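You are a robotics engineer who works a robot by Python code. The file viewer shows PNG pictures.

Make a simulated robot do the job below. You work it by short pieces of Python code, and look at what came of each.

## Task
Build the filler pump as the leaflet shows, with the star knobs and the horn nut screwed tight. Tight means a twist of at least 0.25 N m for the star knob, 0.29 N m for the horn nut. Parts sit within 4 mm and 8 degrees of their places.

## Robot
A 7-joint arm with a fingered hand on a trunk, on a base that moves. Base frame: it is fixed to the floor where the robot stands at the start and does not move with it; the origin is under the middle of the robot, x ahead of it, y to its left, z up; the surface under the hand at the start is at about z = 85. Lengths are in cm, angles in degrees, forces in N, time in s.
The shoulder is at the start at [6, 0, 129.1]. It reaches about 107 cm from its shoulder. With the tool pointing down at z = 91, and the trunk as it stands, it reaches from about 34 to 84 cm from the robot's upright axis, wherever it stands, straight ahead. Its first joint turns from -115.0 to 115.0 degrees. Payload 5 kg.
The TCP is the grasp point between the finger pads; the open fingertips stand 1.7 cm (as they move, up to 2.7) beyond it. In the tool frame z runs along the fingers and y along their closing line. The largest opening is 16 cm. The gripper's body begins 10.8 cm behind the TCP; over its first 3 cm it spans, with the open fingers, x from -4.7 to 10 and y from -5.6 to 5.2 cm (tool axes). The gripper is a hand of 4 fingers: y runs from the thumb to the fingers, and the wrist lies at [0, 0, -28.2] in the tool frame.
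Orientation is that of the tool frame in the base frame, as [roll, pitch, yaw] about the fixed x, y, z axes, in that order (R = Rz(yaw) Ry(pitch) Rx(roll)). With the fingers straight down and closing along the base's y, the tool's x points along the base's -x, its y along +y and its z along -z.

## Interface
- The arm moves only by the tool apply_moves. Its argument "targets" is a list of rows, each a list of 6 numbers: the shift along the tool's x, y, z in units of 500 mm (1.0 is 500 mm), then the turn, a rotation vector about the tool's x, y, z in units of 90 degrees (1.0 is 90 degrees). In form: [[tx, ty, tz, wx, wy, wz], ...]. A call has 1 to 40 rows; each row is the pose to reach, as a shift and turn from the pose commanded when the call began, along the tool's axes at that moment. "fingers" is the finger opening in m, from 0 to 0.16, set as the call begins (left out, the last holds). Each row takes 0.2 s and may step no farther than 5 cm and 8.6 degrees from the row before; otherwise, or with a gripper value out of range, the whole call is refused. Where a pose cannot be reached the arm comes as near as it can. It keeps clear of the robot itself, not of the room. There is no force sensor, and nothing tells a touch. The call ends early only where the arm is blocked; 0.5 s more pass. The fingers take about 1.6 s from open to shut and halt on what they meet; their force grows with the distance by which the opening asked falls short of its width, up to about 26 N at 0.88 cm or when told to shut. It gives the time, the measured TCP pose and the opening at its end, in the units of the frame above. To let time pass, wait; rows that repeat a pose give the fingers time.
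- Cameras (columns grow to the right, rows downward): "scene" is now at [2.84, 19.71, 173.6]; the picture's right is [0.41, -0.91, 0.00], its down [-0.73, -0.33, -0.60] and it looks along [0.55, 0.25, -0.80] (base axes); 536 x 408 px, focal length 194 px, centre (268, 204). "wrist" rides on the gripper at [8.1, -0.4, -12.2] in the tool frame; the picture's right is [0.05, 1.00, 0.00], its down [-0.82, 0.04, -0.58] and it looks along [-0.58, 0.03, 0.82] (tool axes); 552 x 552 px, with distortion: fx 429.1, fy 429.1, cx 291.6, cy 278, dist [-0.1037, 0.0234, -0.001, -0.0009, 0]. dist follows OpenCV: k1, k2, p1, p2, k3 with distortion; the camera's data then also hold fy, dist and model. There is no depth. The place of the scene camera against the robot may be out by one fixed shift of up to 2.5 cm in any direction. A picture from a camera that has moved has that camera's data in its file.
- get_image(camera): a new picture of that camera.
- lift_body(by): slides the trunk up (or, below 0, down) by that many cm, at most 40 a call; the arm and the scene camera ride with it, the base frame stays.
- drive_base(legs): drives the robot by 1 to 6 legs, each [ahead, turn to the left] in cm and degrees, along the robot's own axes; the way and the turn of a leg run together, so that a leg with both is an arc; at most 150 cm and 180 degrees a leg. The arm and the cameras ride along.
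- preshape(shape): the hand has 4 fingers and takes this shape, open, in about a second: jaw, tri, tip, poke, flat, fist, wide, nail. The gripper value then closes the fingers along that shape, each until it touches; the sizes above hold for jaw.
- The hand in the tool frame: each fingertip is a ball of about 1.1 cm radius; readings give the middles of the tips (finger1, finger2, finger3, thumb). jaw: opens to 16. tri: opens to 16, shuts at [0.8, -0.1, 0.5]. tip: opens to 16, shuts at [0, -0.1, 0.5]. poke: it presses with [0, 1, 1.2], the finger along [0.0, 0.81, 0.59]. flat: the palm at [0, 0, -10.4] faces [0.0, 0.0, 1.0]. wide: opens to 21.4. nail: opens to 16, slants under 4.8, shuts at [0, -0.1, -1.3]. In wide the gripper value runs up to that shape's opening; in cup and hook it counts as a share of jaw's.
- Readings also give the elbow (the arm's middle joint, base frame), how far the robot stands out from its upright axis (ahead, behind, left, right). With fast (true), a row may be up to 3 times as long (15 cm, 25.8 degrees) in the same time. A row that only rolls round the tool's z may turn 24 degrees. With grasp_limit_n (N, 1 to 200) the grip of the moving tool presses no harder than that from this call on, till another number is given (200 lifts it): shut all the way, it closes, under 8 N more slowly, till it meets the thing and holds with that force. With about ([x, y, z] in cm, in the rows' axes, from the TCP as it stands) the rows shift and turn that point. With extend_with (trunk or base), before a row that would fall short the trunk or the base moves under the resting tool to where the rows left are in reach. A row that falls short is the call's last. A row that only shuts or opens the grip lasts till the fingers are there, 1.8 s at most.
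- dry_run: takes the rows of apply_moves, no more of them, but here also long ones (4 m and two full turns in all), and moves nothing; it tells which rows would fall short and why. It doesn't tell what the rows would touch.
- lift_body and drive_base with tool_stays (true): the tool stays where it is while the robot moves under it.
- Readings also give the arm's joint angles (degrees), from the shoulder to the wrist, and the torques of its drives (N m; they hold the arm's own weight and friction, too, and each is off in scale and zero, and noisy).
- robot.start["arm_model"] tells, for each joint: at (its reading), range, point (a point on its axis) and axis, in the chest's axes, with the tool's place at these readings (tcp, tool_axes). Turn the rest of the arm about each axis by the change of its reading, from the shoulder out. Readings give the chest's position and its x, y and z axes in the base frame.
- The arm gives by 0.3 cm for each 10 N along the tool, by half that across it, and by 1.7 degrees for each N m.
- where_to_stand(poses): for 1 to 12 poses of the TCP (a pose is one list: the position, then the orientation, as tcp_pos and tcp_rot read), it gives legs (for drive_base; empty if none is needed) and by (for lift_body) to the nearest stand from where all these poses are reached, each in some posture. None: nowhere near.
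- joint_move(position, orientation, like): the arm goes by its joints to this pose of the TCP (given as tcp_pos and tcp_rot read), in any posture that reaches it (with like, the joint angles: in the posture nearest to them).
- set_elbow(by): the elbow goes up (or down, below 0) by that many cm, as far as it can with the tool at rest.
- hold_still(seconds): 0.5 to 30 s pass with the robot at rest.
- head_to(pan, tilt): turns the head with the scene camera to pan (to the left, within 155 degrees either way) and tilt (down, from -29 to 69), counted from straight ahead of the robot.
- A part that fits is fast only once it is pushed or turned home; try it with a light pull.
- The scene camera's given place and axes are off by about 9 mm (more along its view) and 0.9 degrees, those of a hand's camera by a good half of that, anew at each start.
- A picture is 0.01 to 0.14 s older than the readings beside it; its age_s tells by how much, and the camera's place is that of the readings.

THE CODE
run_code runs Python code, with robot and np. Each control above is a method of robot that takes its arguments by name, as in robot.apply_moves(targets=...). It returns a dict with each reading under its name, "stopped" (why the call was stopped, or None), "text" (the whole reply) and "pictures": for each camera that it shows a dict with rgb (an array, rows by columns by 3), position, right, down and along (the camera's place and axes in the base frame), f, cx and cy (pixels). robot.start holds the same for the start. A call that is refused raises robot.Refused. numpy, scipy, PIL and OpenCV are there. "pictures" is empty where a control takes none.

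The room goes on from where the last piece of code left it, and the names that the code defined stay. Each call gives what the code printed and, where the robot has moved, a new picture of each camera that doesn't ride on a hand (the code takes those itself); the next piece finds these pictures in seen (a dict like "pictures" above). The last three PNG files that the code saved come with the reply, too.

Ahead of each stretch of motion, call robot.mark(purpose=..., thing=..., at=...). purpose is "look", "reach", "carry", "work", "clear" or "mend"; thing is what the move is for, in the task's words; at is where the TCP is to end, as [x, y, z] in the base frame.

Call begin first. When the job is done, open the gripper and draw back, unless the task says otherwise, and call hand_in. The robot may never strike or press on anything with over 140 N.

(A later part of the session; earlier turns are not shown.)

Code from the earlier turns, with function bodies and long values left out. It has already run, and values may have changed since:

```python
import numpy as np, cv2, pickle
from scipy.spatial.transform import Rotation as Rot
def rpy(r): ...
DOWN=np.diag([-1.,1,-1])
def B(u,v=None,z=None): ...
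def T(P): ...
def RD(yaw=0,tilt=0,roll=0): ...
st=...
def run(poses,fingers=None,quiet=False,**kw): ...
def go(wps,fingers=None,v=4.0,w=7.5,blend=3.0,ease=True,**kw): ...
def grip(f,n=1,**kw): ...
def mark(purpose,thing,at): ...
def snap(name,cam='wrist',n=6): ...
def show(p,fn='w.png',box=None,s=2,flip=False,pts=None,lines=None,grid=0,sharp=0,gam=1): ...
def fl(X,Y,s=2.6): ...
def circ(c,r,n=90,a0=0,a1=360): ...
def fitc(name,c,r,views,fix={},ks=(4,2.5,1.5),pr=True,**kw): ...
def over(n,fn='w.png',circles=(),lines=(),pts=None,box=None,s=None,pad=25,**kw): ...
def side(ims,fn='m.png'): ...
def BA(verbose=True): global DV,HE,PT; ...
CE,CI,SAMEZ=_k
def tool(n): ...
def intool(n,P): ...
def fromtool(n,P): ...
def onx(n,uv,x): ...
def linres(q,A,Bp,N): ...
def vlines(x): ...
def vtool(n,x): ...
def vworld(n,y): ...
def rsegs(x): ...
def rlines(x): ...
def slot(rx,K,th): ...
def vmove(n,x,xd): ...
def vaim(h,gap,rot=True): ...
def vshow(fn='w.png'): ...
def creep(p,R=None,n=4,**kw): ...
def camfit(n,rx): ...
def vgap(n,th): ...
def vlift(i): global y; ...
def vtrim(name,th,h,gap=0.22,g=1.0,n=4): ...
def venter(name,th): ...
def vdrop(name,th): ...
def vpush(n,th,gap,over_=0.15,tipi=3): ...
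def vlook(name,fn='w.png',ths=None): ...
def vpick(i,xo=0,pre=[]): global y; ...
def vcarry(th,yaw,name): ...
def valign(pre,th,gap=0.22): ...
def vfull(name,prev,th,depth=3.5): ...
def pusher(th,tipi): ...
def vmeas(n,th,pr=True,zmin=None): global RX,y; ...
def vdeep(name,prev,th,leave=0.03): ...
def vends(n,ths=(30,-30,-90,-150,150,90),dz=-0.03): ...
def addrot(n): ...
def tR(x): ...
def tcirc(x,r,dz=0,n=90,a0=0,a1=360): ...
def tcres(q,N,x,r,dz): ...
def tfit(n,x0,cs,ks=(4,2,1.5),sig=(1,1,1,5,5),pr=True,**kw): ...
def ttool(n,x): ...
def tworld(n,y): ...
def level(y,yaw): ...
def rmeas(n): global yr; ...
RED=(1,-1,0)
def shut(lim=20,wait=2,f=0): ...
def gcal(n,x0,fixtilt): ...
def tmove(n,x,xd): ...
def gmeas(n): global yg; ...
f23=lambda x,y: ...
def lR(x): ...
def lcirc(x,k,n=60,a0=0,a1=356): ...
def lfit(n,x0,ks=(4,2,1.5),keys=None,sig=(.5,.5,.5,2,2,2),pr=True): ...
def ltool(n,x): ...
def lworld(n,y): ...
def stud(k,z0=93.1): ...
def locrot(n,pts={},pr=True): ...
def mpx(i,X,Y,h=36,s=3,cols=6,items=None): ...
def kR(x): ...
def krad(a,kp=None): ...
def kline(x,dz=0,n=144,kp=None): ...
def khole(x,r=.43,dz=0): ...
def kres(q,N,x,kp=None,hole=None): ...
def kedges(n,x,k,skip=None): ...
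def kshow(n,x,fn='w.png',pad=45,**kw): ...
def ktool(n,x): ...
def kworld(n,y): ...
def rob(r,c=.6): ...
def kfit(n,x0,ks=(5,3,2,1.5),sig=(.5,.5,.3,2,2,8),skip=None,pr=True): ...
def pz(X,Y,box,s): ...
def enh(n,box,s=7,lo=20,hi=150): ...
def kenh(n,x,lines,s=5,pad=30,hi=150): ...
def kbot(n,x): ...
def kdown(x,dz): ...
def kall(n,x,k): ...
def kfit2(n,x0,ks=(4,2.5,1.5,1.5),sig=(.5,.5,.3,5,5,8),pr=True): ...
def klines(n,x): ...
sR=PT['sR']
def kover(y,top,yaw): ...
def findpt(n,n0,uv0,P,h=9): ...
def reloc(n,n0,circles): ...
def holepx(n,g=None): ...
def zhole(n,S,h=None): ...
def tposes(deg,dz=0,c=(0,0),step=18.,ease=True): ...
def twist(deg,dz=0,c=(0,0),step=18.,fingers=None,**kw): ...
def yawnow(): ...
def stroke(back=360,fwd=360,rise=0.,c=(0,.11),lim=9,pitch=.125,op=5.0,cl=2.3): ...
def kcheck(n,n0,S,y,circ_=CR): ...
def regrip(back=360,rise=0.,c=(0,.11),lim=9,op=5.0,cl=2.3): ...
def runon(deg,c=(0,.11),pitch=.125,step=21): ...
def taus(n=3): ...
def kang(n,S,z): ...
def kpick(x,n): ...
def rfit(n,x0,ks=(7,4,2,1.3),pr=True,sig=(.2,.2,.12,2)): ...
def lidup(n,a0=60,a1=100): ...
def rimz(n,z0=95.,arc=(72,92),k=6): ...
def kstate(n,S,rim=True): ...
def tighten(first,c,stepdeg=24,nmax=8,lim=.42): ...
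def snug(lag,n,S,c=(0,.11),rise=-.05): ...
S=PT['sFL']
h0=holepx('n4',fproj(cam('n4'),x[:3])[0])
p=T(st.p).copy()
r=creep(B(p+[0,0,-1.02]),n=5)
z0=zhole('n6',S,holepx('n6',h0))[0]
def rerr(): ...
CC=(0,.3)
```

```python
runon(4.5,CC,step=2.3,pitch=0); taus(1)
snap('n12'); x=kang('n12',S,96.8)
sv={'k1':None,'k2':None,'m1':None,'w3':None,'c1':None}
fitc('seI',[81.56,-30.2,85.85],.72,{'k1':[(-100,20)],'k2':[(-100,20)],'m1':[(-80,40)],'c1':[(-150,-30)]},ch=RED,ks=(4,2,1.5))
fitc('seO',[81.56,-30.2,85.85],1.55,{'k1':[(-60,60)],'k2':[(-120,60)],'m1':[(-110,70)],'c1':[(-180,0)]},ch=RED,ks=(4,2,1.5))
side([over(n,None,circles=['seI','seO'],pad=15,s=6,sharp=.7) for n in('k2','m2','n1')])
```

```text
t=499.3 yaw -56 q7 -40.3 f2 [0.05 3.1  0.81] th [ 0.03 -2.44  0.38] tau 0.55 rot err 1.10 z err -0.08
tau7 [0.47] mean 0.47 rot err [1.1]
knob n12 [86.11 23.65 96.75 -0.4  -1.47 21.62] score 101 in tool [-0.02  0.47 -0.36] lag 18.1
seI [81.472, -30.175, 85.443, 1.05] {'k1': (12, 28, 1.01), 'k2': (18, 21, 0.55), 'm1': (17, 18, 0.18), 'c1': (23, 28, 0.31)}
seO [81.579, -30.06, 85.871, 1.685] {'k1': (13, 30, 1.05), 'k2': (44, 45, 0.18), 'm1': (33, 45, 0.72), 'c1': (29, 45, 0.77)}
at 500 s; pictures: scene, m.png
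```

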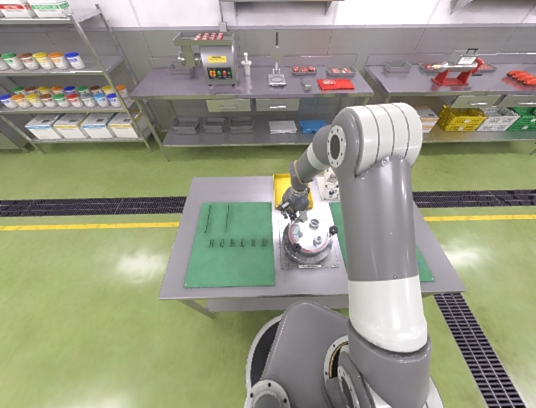

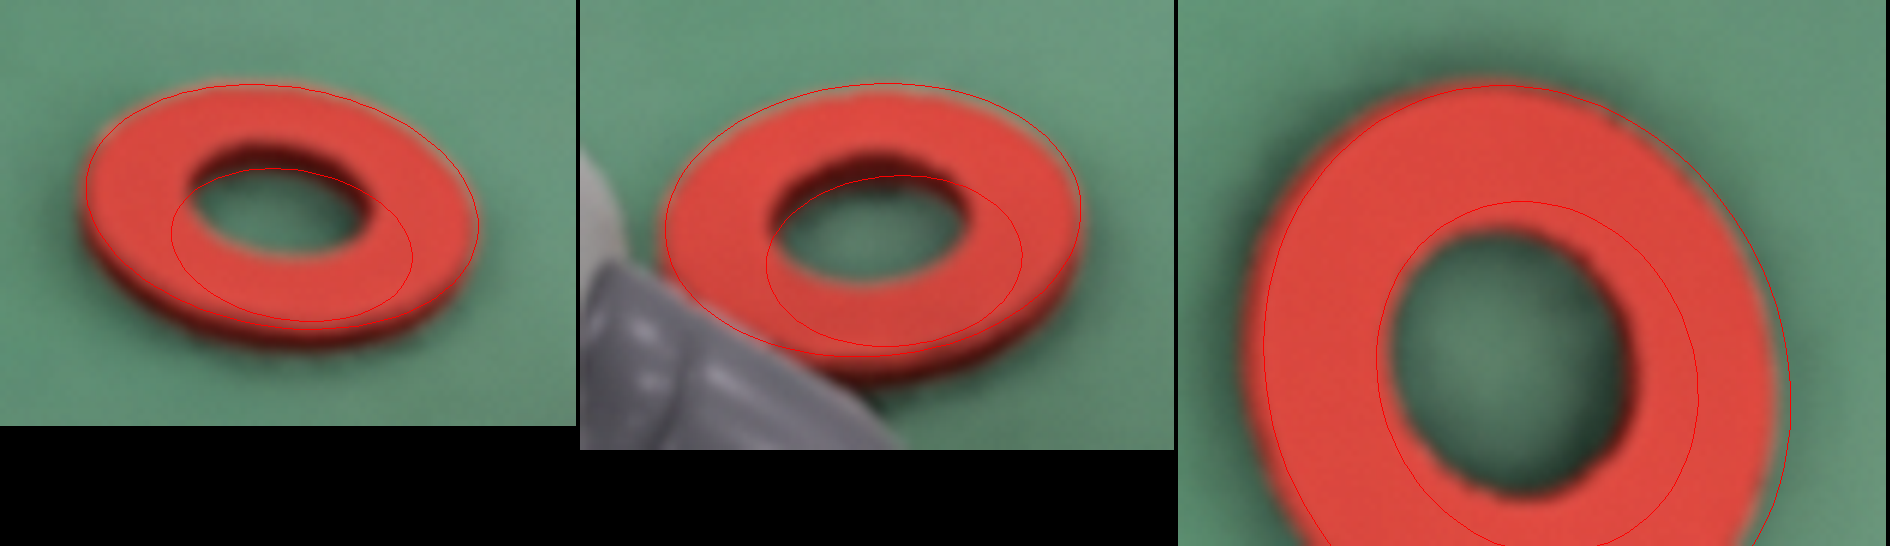

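```python
runon(4.5,CC,step=2.3,pitch=0)
snap('n13'); x=kang('n13',S,96.8)
fitc('seO',[81.57,-30.1,85.8],1.69,{'k2':[(-120,60)],'c1':[(-180,0)]},ch=RED,ks=(2,1.5),fix={'z':85.8})
```

```text
t=500.5 yaw -61 q7 -36.5 f2 [0.05 3.1  0.81] th [ 0.03 -2.44  0.38] tau 0.59 rot err 1.00 z err -0.07
knob n13 [86.17 23.58 96.86 -0.63 -1.22 17.59] score 101 in tool [-0.03  0.46 -0.35] lag 18.6
seO [81.574, -30.12, 85.8, 1.758] {'k2': (36, 44, 0.11), 'c1': (42, 45, 0.45)}
at 501 s; pictures: scene
```

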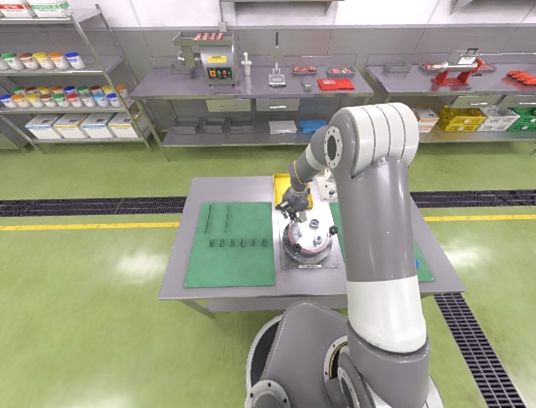

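```python
p=T(st.p).copy(); SE=np.array([81.57,-30.12,85.8])
mark('clear','star knob',B(p[0],p[1],103))
grip(5.2,n=1,quiet=True)
go([(B(p[0],p[1],101),None),(B(p[0]-.5,p[1]-6,104),None)],v=3,quiet=True)
snap('n14')
mark('reach','seal',B(SE[0],SE[1],85.4))
r=robot.preshape(shape='nail'); st.last=r; print(r['fingertips'])
r=go([(B(82,-24,103.5),RD(-70)),(B(SE[0],SE[1],98),RD(-70)),(B(SE[0],SE[1],90),RD(-70))],fingers=4.5,v=4)
print(r['fingertips'])
snap('s4')
over('s4','w.png',circles=[np.r_[SE,1.72],np.r_[SE,.79]],box=(0,0,552,552),s=2.6,sharp=.7)
show('n14','w2.png',flip=True,s=2,sharp=.7)
```

```text
[[3.06, 11.48, -0.59], [-0.06, 8.93, 0.53], [-3.09, 12.17, -1.17], [0.05, -8.98, 0.46]]
t=508.0 T [ 81.51 -30.11  90.05] err [-0.06  0.01  0.05] rot err [ 0.13 -0.06 -0.  ] w 4.71 stop None
   q [ 15.3  67.   -5.1  63.7  -9.2  58.  -82.3] tau [  0.99 -33.76  -0.75 -10.91   0.22   0.12   0.07]
[[3.0, 12.46, -1.5], [0.0, 3.27, -1.15], [-3.0, 12.51, -1.47], [-0.01, -3.46, -1.43]]
at 508 s; pictures: scene, w.png, w2.png
```

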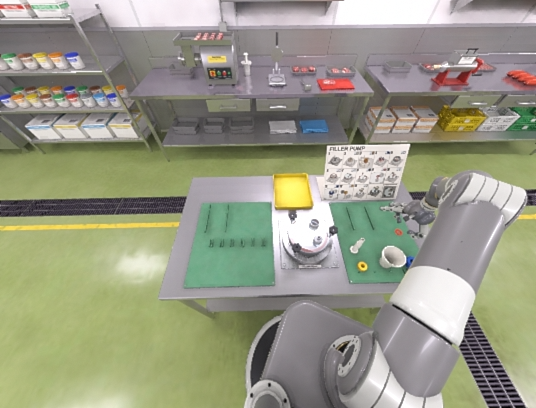

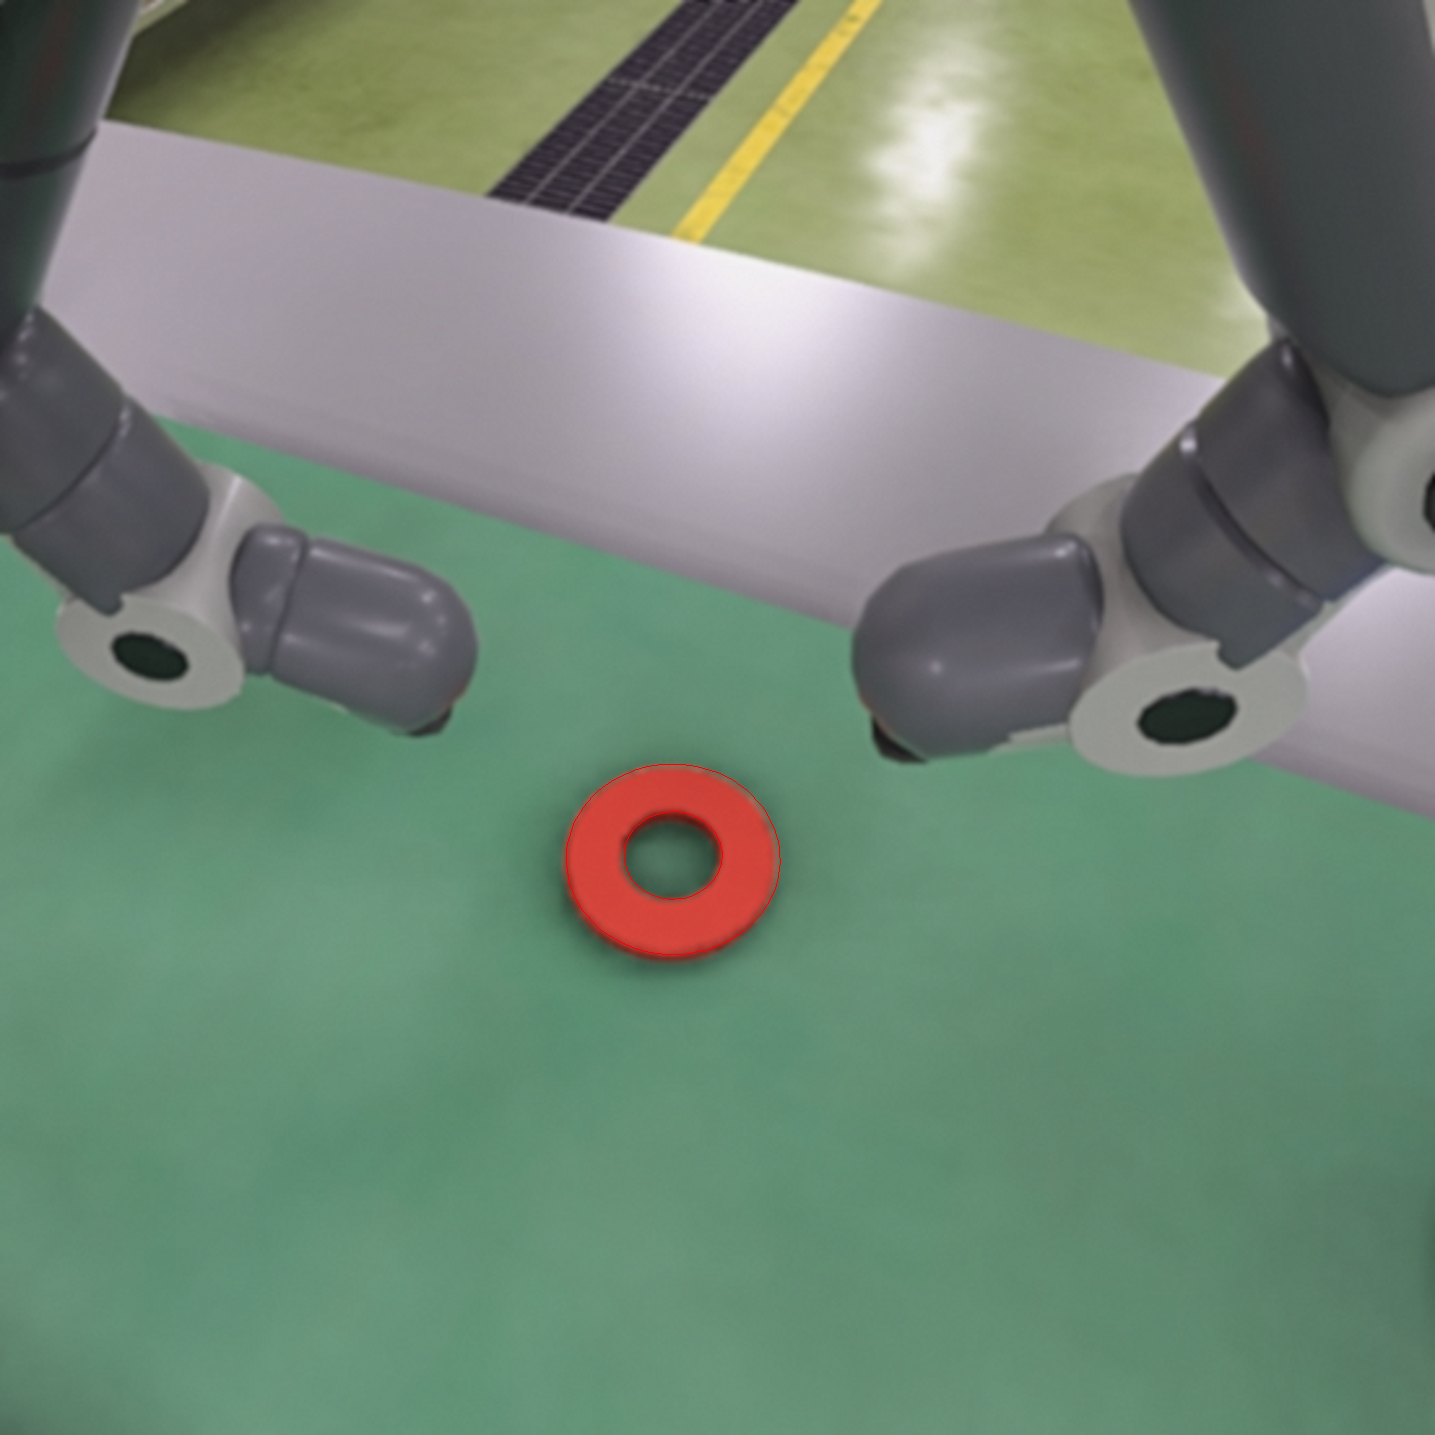

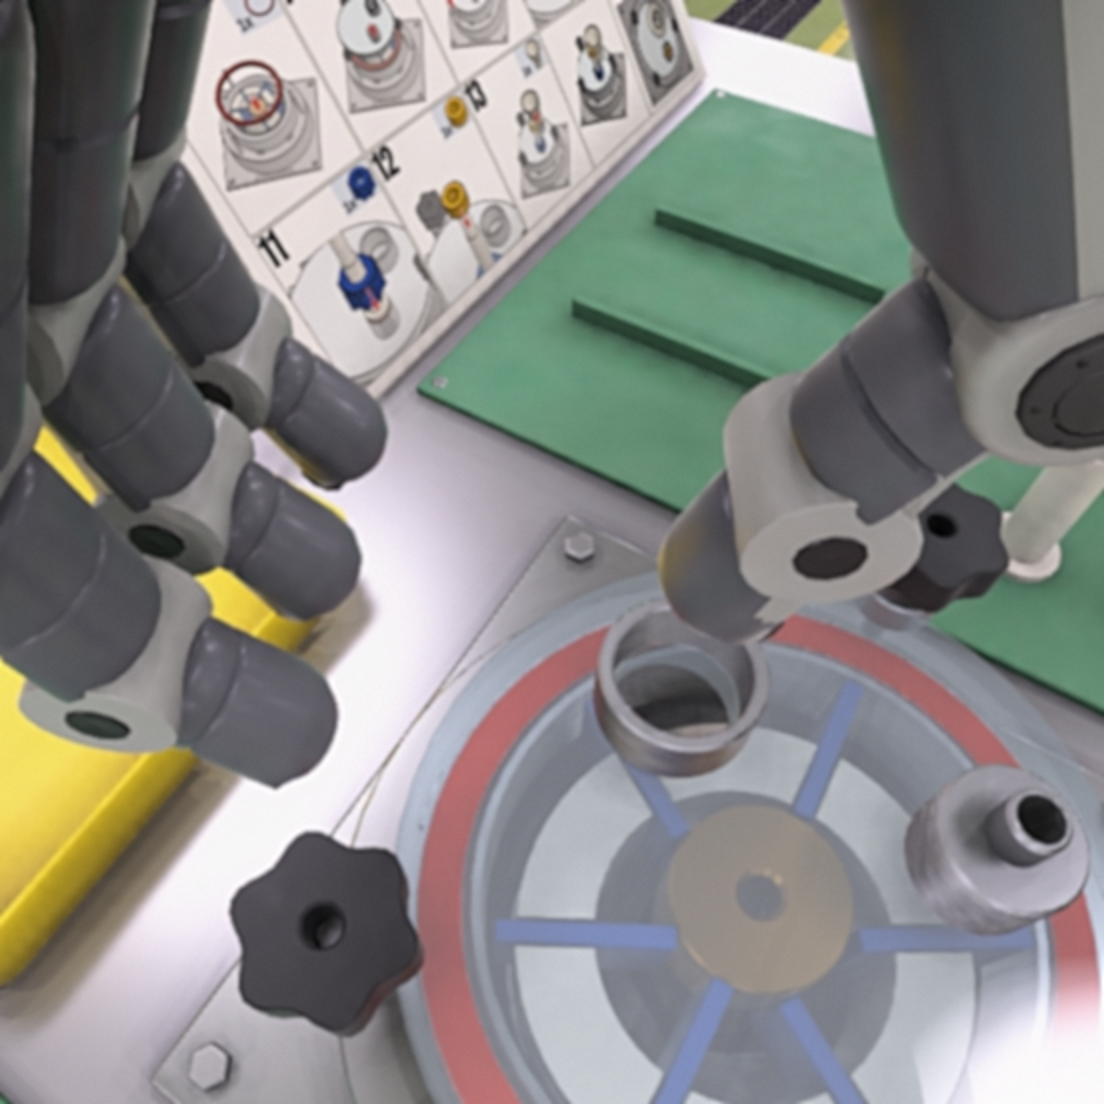

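```python
c=fitc('seO',SE,1.72,{'s4':[(-160,20)]},ch=RED,ks=(2,1.5),fix={'z':85.8}); ci=fitc('seI',SE,.79,{'s4':[(20,200)]},ch=RED,ks=(2,1.5),fix={'z':85.8})
print(intool('s4',c[:3]),intool('s4',ci[:3]))
for uv in ((410,736),(440,733),(452,705),(925,762),(882,755),(872,720)): print(uv,onx('s4',fl(*uv),.4),onx('s4',fl(*uv),-.4))
t,R=tool('s4'); d=(c[:3]+ci[:3])/2-fromtool('s4',[0,-.1,4.2]); p=T(st.p)+[d[0],d[1],0]; print(p)
r=go([(B(p[0],p[1],85.75),RD(-70,0,2))],v=1.8)
snap('s5'); over('s5','w.png',circles=['seO','seI'],pad=130,sharp=.7)
```

```text
seO [81.591, -30.073, 85.8, 1.7] {'s4': (45, 45, 0.03)}
seI [81.593, -30.071, 85.8, 0.779] {'s4': (45, 45, 0.05)}
[-0.05 -0.04  4.12] [-0.05 -0.04  4.12]
(410, 736) [0.4  3.35 0.24] [-0.4   3.73  1.46]
(440, 733) [0.4  2.93 0.14] [-0.4   3.27  1.35]
(452, 705) [ 0.4   2.66 -0.5 ] [-0.4   2.98  0.64]
(925, 762) [ 0.4  -3.41  0.39] [-0.4  -3.71  1.62]
(882, 755) [ 0.4  -2.83  0.26] [-0.4  -3.06  1.48]
(872, 720) [ 0.4  -2.58 -0.52] [-0.4  -2.8   0.62]
[ 81.64 -30.15  90.  ]
t=509.1 T [ 81.51 -30.25  85.8 ] err [-0.14 -0.1   0.05] rot err [-0.03  0.09  0.  ] w 4.71 stop None
   q [ 17.   71.   -3.4  62.5  -7.4  53.6 -82.3] tau [  0.46 -33.79  -0.9   -9.78   0.24  -0.04  -0.05]
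at 509 s; pictures: scene, w.png
```

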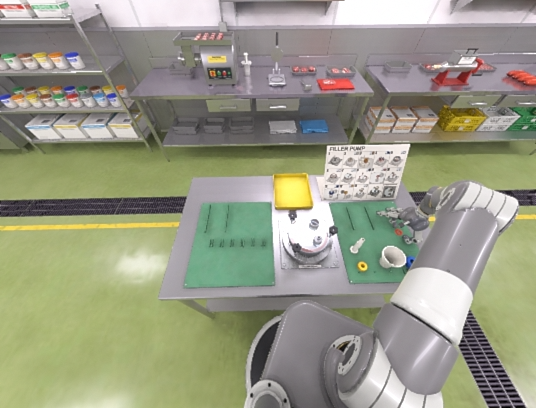

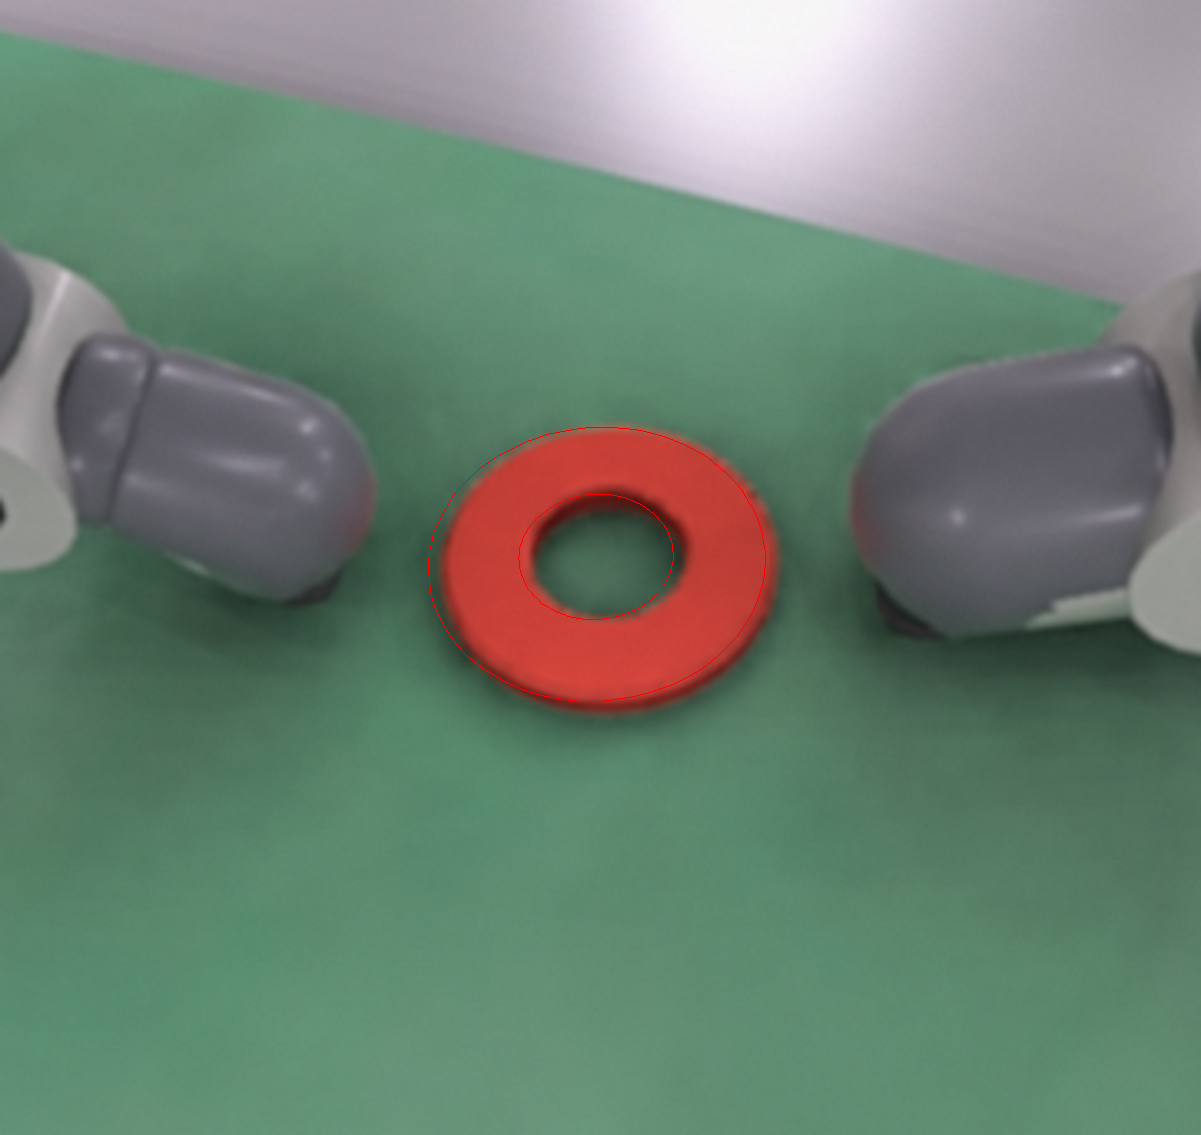

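```python
p=T(st.p).copy()
r=creep(B(p[0],p[1],85.3),n=3); print(r['fingertips'])
if r['tcp_pos'][2]-st.p[2]<.2 and r['joint torques'][1]<-31.5:
    r=creep(B(p[0],p[1],85.05),n=2); print(r['fingertips'])
```

```text
t=509.9 T [ 81.71 -30.17  85.4 ] err [ 0.07 -0.03  0.1 ] rot err [-0.1   0.28  0.  ] w 4.38 stop None
   q [ 16.9  71.5  -3.5  61.9  -7.5  53.7 -82.1] tau [ -0.07 -30.87  -1.12 -10.05   0.08  -0.34  -0.13]
[[3.0, 12.46, -1.5], [0.0, 3.27, -1.15], [-3.0, 12.51, -1.47], [-0.08, -3.52, -1.45]]
at 510 s; pictures: scene
```

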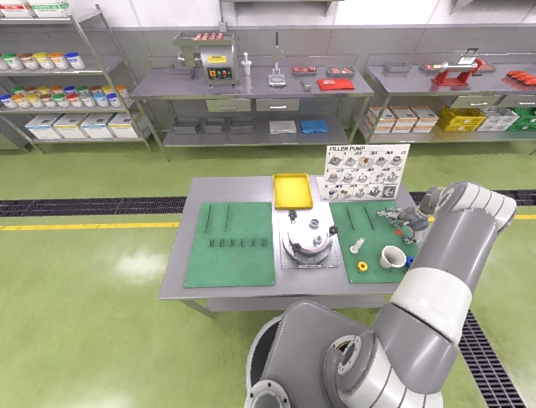

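```python
p=T(st.p).copy()
r=run([(B(p[0],p[1],85.18),st.R)]); print(r['fingertips'])
r=shut(5); print(st.last['fingertips'])
snap('s6'); over('s6','w.png',circles=['seO','seI'],pad=130,sharp=.7)
```

```text
t=510.4 T [ 81.71 -30.18  85.37] err [ 0.07 -0.04  0.19] rot err [-0.1   0.28  0.  ] w 4.39 stop None
   q [ 16.8  71.6  -3.6  61.8  -7.5  53.8 -82. ] tau [ -0.31 -29.96  -1.24  -8.99   0.18  -0.28  -0.02]
[[3.0, 12.46, -1.5], [0.0, 3.27, -1.15], [-3.0, 12.51, -1.47], [-0.08, -3.52, -1.45]]
511.7 2.45 [[2.98, 12.42, -1.37], [0.01, 2.17, -1.19], [-3.05, 12.43, -1.41], [0.02, -2.79, -1.46]]
512.2 2.39 [[2.98, 11.35, -0.63], [0.1, 1.94, -1.12], [-2.95, 11.31, -0.6], [0.02, -2.79, -1.46]]
512.7 2.36 [[3.01, 10.98, -0.4], [0.1, 1.94, -1.12], [-3.01, 11.07, -0.37], [0.02, -2.79, -1.46]]
[[3.01, 10.98, -0.4], [0.1, 1.94, -1.12], [-3.01, 11.07, -0.37], [0.02, -2.79, -1.46]]
at 513 s; pictures: scene, w.png
```

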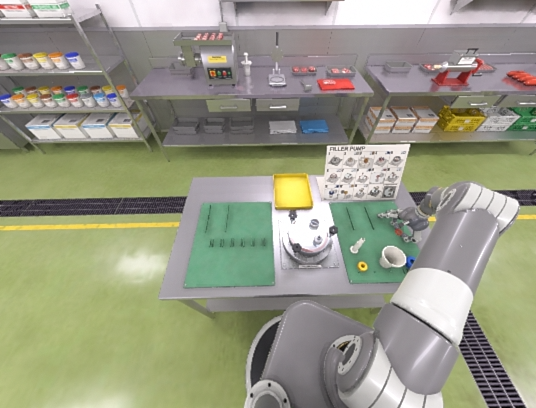

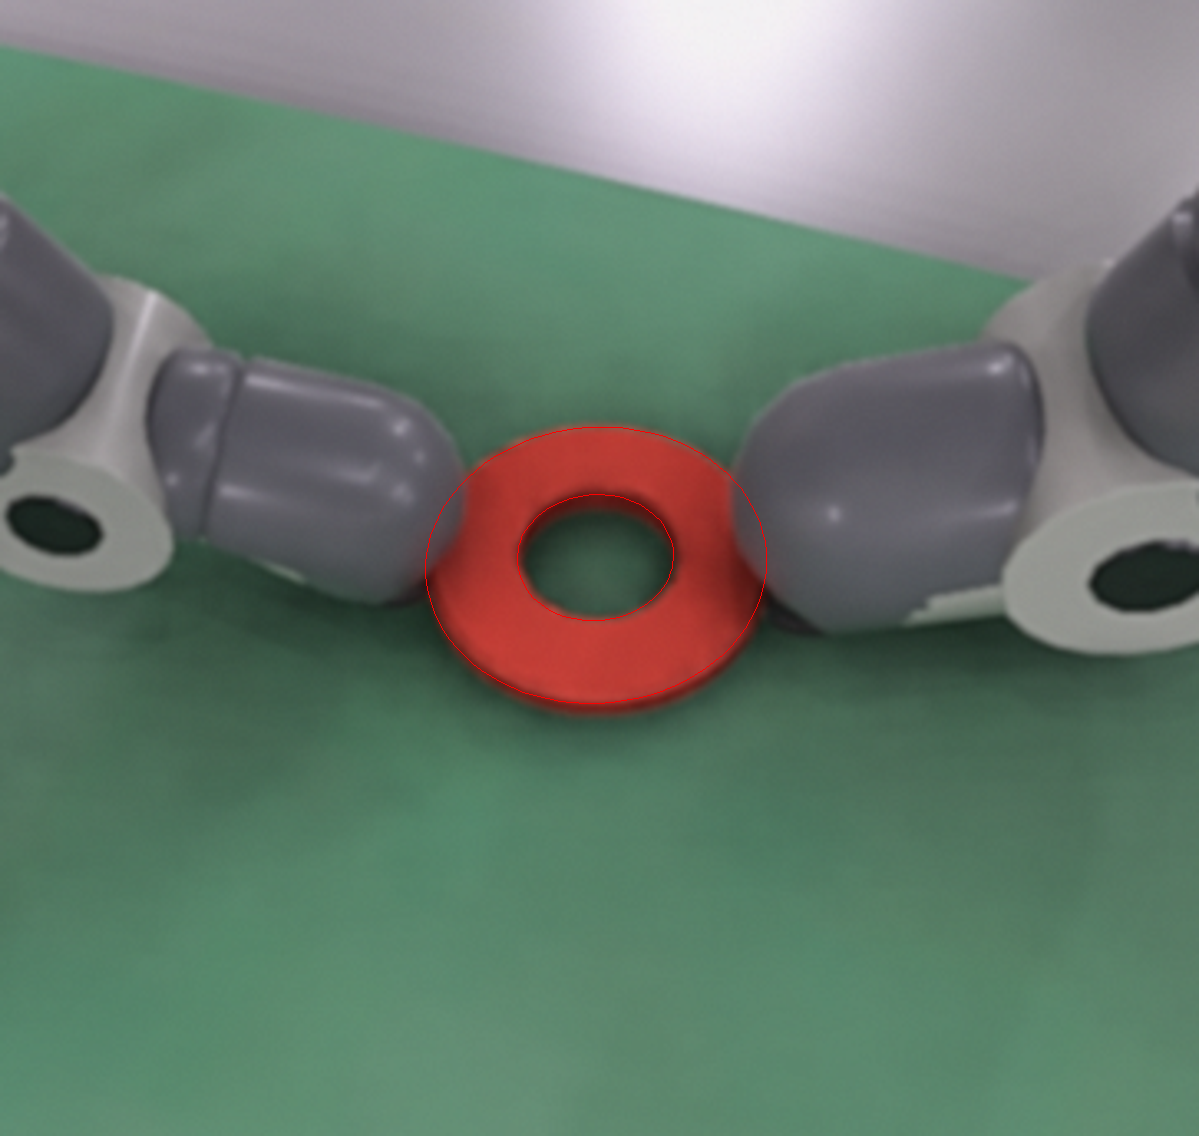

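```python
SP=CI['spI'].copy(); p=T(st.p).copy()
mark('carry','seal',B(SP[0],SP[1],96.8))
r=run([(B(p+[0,0,d]),st.R) for d in (.4,1.1,1.9,2.7,3.3)]); print(r['fingertips'])
snap('s7')
def sefit(n,x0,**kw):
    yw=np.degrees(np.arctan2(*(tool(n)[1]@DOWN)[[1,0],0]))
    return tfit(n,x0,[(1.70,0,[(yw-52,yw+52)]),(.779,0,[(yw+90,yw+270)]),(1.70,-.3,[(yw+125,yw+235)])],ch=RED,**kw)
x6=sefit('s6',np.r_[CI['seO'][:3],0,0]); ys=ttool('s6',x6); print(ys)
x=sefit('s7',tworld('s7',ys),ks=(6,3,2,1.5)); ys=ttool('s7',x); print(ys)
over('s7','w.png',lines=[tcirc(x,1.7),tcirc(x,.779),tcirc(x,1.7,-.3)],pad=130,sharp=.7)
```

```text
t=514.2 T [ 81.62 -29.91  88.35] err [-0.02  0.24 -0.13] rot err [0.06 0.13 0.  ] w 2.29 stop None
   q [ 16.8  68.   -3.4  64.4  -7.9  54.9 -82.4] tau [  0.05 -34.07  -0.95  -9.45   0.07  -0.02   0.09]
[[3.0, 10.02, 0.19], [0.1, 1.94, -1.12], [-2.95, 10.02, 0.21], [0.02, -2.79, -1.46]]
fit s6 [81.625, -30.227, 85.611, 0.098, -2.766] [(26, 0.1), (45, 0.28), (27, 0.19)]
(array([-0.09, -0.26, -0.21]), array([ 0.01,  0.  , -1.  ]))
fit s7 [81.331, -30.076, 88.454, 0.091, -2.092] [(26, 0.08), (45, 0.38), (27, 0.18)]
(array([-0.08, -0.24, -0.2 ]), array([ 0.01, -0.  , -1.  ]))
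at 514 s; pictures: scene, w.png
```

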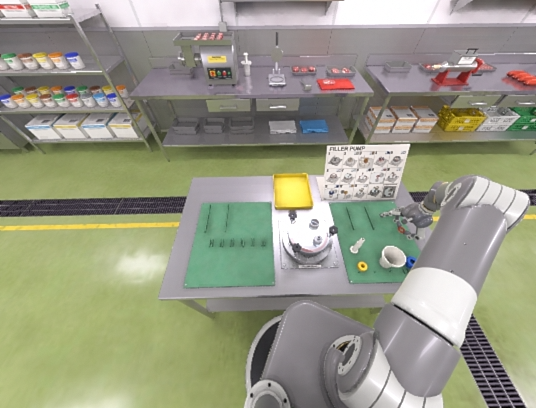

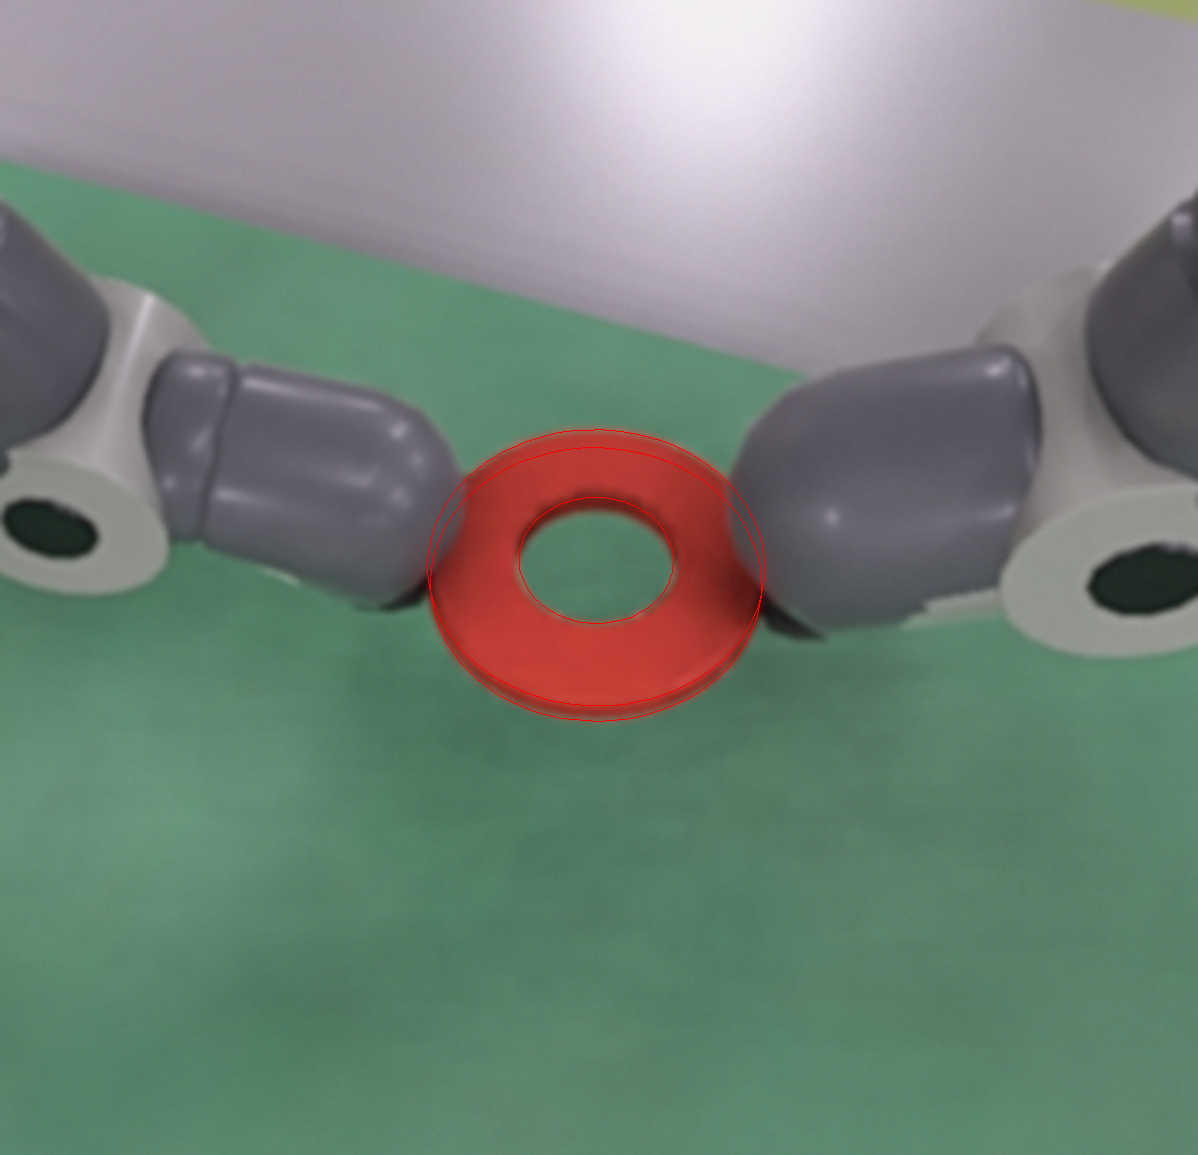

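```python
p=T(st.p).copy(); YS=np.array([-.06,-.25,-.27]); R1=RD(-50,0,2)
def over_pt(y,top,R): return B(top)-R@y
r=go([(B(p[0]-.5,p[1]+3,102.5),RD(-66,0,2)),(B(74.5,10,103),R1),(over_pt(YS,[SP[0],SP[1],98.6],R1),R1)],v=3.5)
snap('s8'); x=sefit('s8',tworld('s8',ys),ks=(5,3,2,1.5)); print(ttool('s8',x))
over('s8','w.png',lines=[tcirc(x,1.7),tcirc(x,.779),circ([SP[0],SP[1],96.4],1.6),circ(SP[:3],.72)]+[kline(np.r_[sR[:2],96.82,0,0,-13.9])],pts=[PT['bNR'],PT['horn'],PT['bFR']],box=(0,0,552,552),s=2.6,sharp=.7)
```

```text
t=518.5 T [73.8  14.1  98.45] err [-0.09  0.01  0.11] rot err [ 0.06 -0.08  0.  ] w 2.24 stop None
   q [-19.2  29.7   0.5 126.3  -3.7  26.2 -55. ] tau [  1.02 -20.48   0.3   -7.12   0.21  -0.18  -0.15]
fit s8 [73.775, 13.904, 98.49, 0.203, 1.756] [(26, 0.09), (45, 0.3), (27, 0.08)]
(array([-0.08, -0.12, -0.18]), array([-0.02,  0.06, -1.  ]))
at 518 s; pictures: scene, w.png
```

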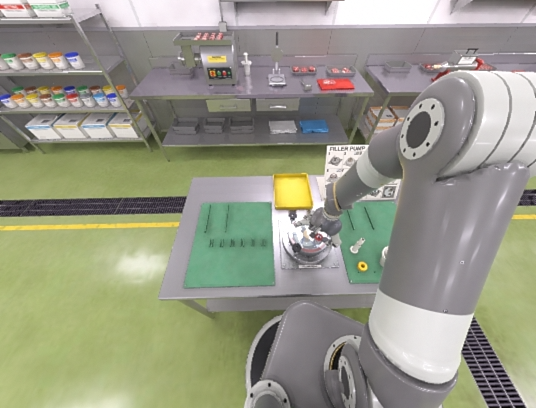

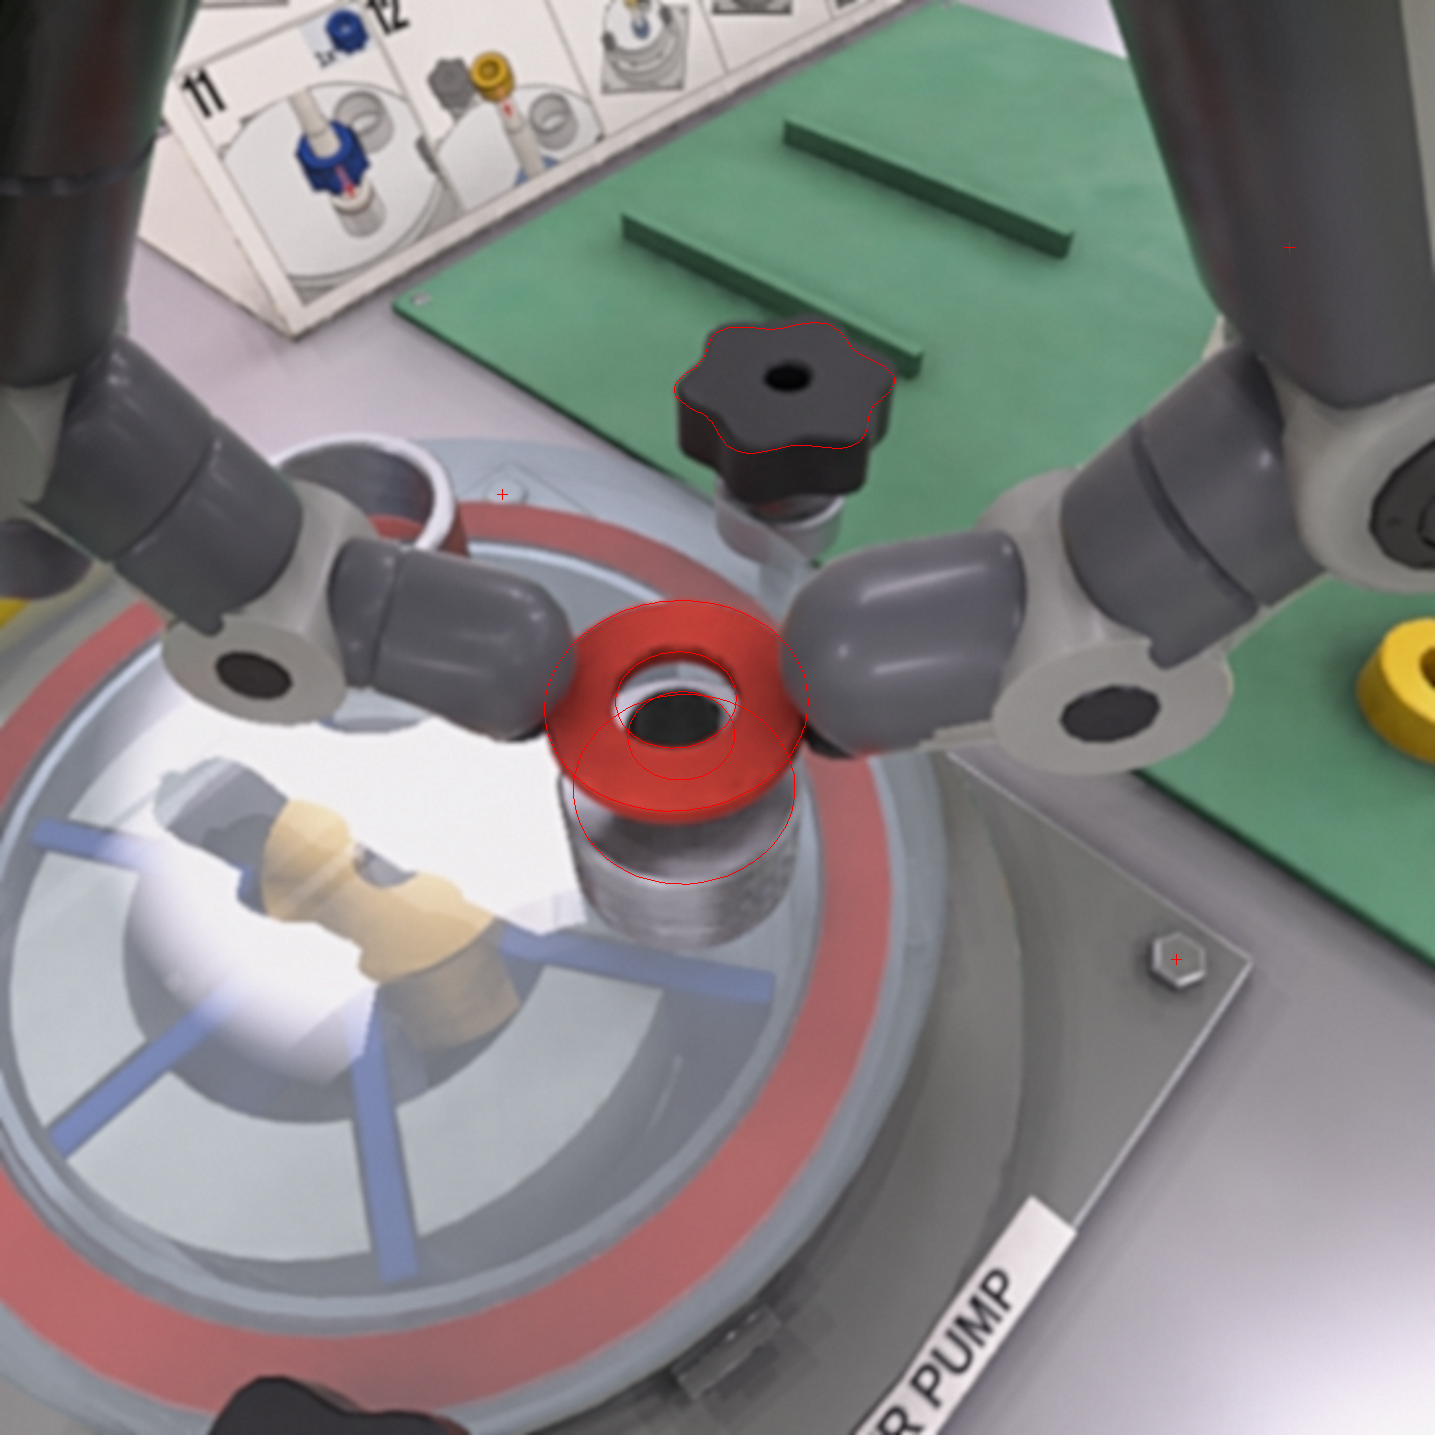

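```python
def semeas(n,ys):
    t,R=tool(n); x0=tworld(n,(np.array([ys[0][0],ys[0][1],-.3]),np.array([0,.035,-1.])))
    x=sefit(n,x0,ks=(3,2,1.5),sig=(1,1,.01,1,1)); 
    c=fitc('tmp',SP[:3]+[.05,.05,0],.545,{n:[(-140,40)]},fix={'z':SP[2],'r':.545},ks=(3,2,1.5))
    print('seal - spigot',x[:2]-c[:2],'height over tip %.2f'%(x[2]-.3-SP[2])); return x,c
ys=ttool('s8',x); x,c=semeas('s8',ys)
over('s8','w.png',lines=[tcirc(x,1.7),tcirc(x,.779),circ([c[0],c[1],96.4],1.7),circ(c[:3],.545),circ([c[0],c[1],94.2],1.7)],pad=20,sharp=.7)
```

```text
fit s8 [73.773, 13.906, 98.495, 0.206, 1.788] [(26, 0.09), (45, 0.29), (27, 0.08)]
tmp [73.882, 13.7, 97.671, 0.545] {'s8': (30, 36, 0.29)}
seal - spigot [-0.11  0.21] height over tip 0.52
at 518 s; pictures: w.png
```

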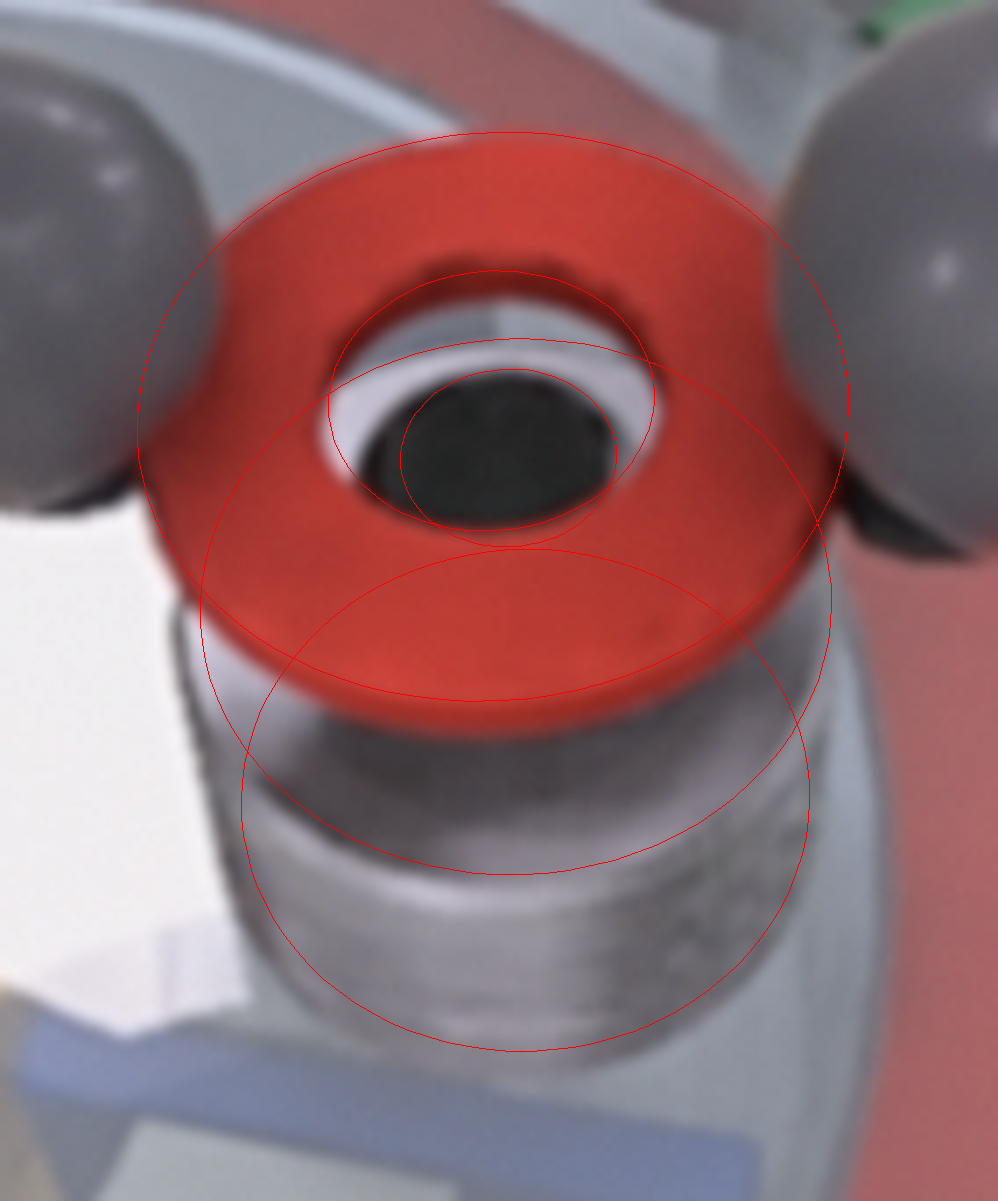

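```python
locrot('n14')
fitc('spO',SP[:3],.72,{'c7':None,'c8':None},ks=(2,1.5))
fitc('bossT',[SP[0],SP[1],96.4],1.7,{'c7':[(-180,-120),(-60,0)],'c8':[(-180,-120),(-60,0)],'n14':[(-130,-60),(0,100)]},ks=(3,2,1.5))
fitc('sp2',SP[:3],.545,{'n14':None},fix={'z':SP[2]},ks=(3,2,1.5))
side([over(n,None,circles=['spO','bossT','sp2'],lines=[circ([SP[0],SP[1],94.2],1.8)],pad=14,s=5,sharp=.7) for n in('c7','n14','k13')])
locrot('s8',{'bNR':fl(1178,959),'mRfl':fl(421,298)})
x=sefit('s8',tworld('s8',(np.array([-.06,-.12,-.3]),np.array([0,.035,-1.]))),ks=(3,2,1.5),sig=(1,1,.002,1,1))
c=fitc('tmp',SP[:3],.72,{'s8':[(-130,30)]},fix={'z':SP[2]-.05,'r':.72},ks=(3,2,1.5))
over('s8','w.png',lines=[tcirc(x,1.7),tcirc(x,.779),circ(c[:3],.72)],circles=['bossT'],pad=30,sharp=.7)
```

```text
dv n14 [-0.01  0.13  0.14  0.03  0.05  0.09]
spO [73.822, 14.118, 97.855, 0.655] {'c7': (41, 41, 0.09), 'c8': (31, 31, 0.29)}
bossT [73.759, 13.939, 96.521, 1.692] {'c7': (27, 27, 0.07), 'c8': (5, 12, 1.23), 'n14': (11, 14, 0.3)}
sp2 [73.832, 13.87, 97.671, 0.547] {'n14': (89, 89, 0.06)}
dv s8 [-0.03  0.05  0.01  0.    0.    0.09]
fit s8 [73.742, 13.958, 98.502, 0.204, 1.793] [(26, 0.09), (45, 0.29), (27, 0.08)]
tmp [73.798, 13.897, 97.621, 0.72] {'s8': (38, 38, 0.07)}
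at 518 s; pictures: m.png, w.png
```

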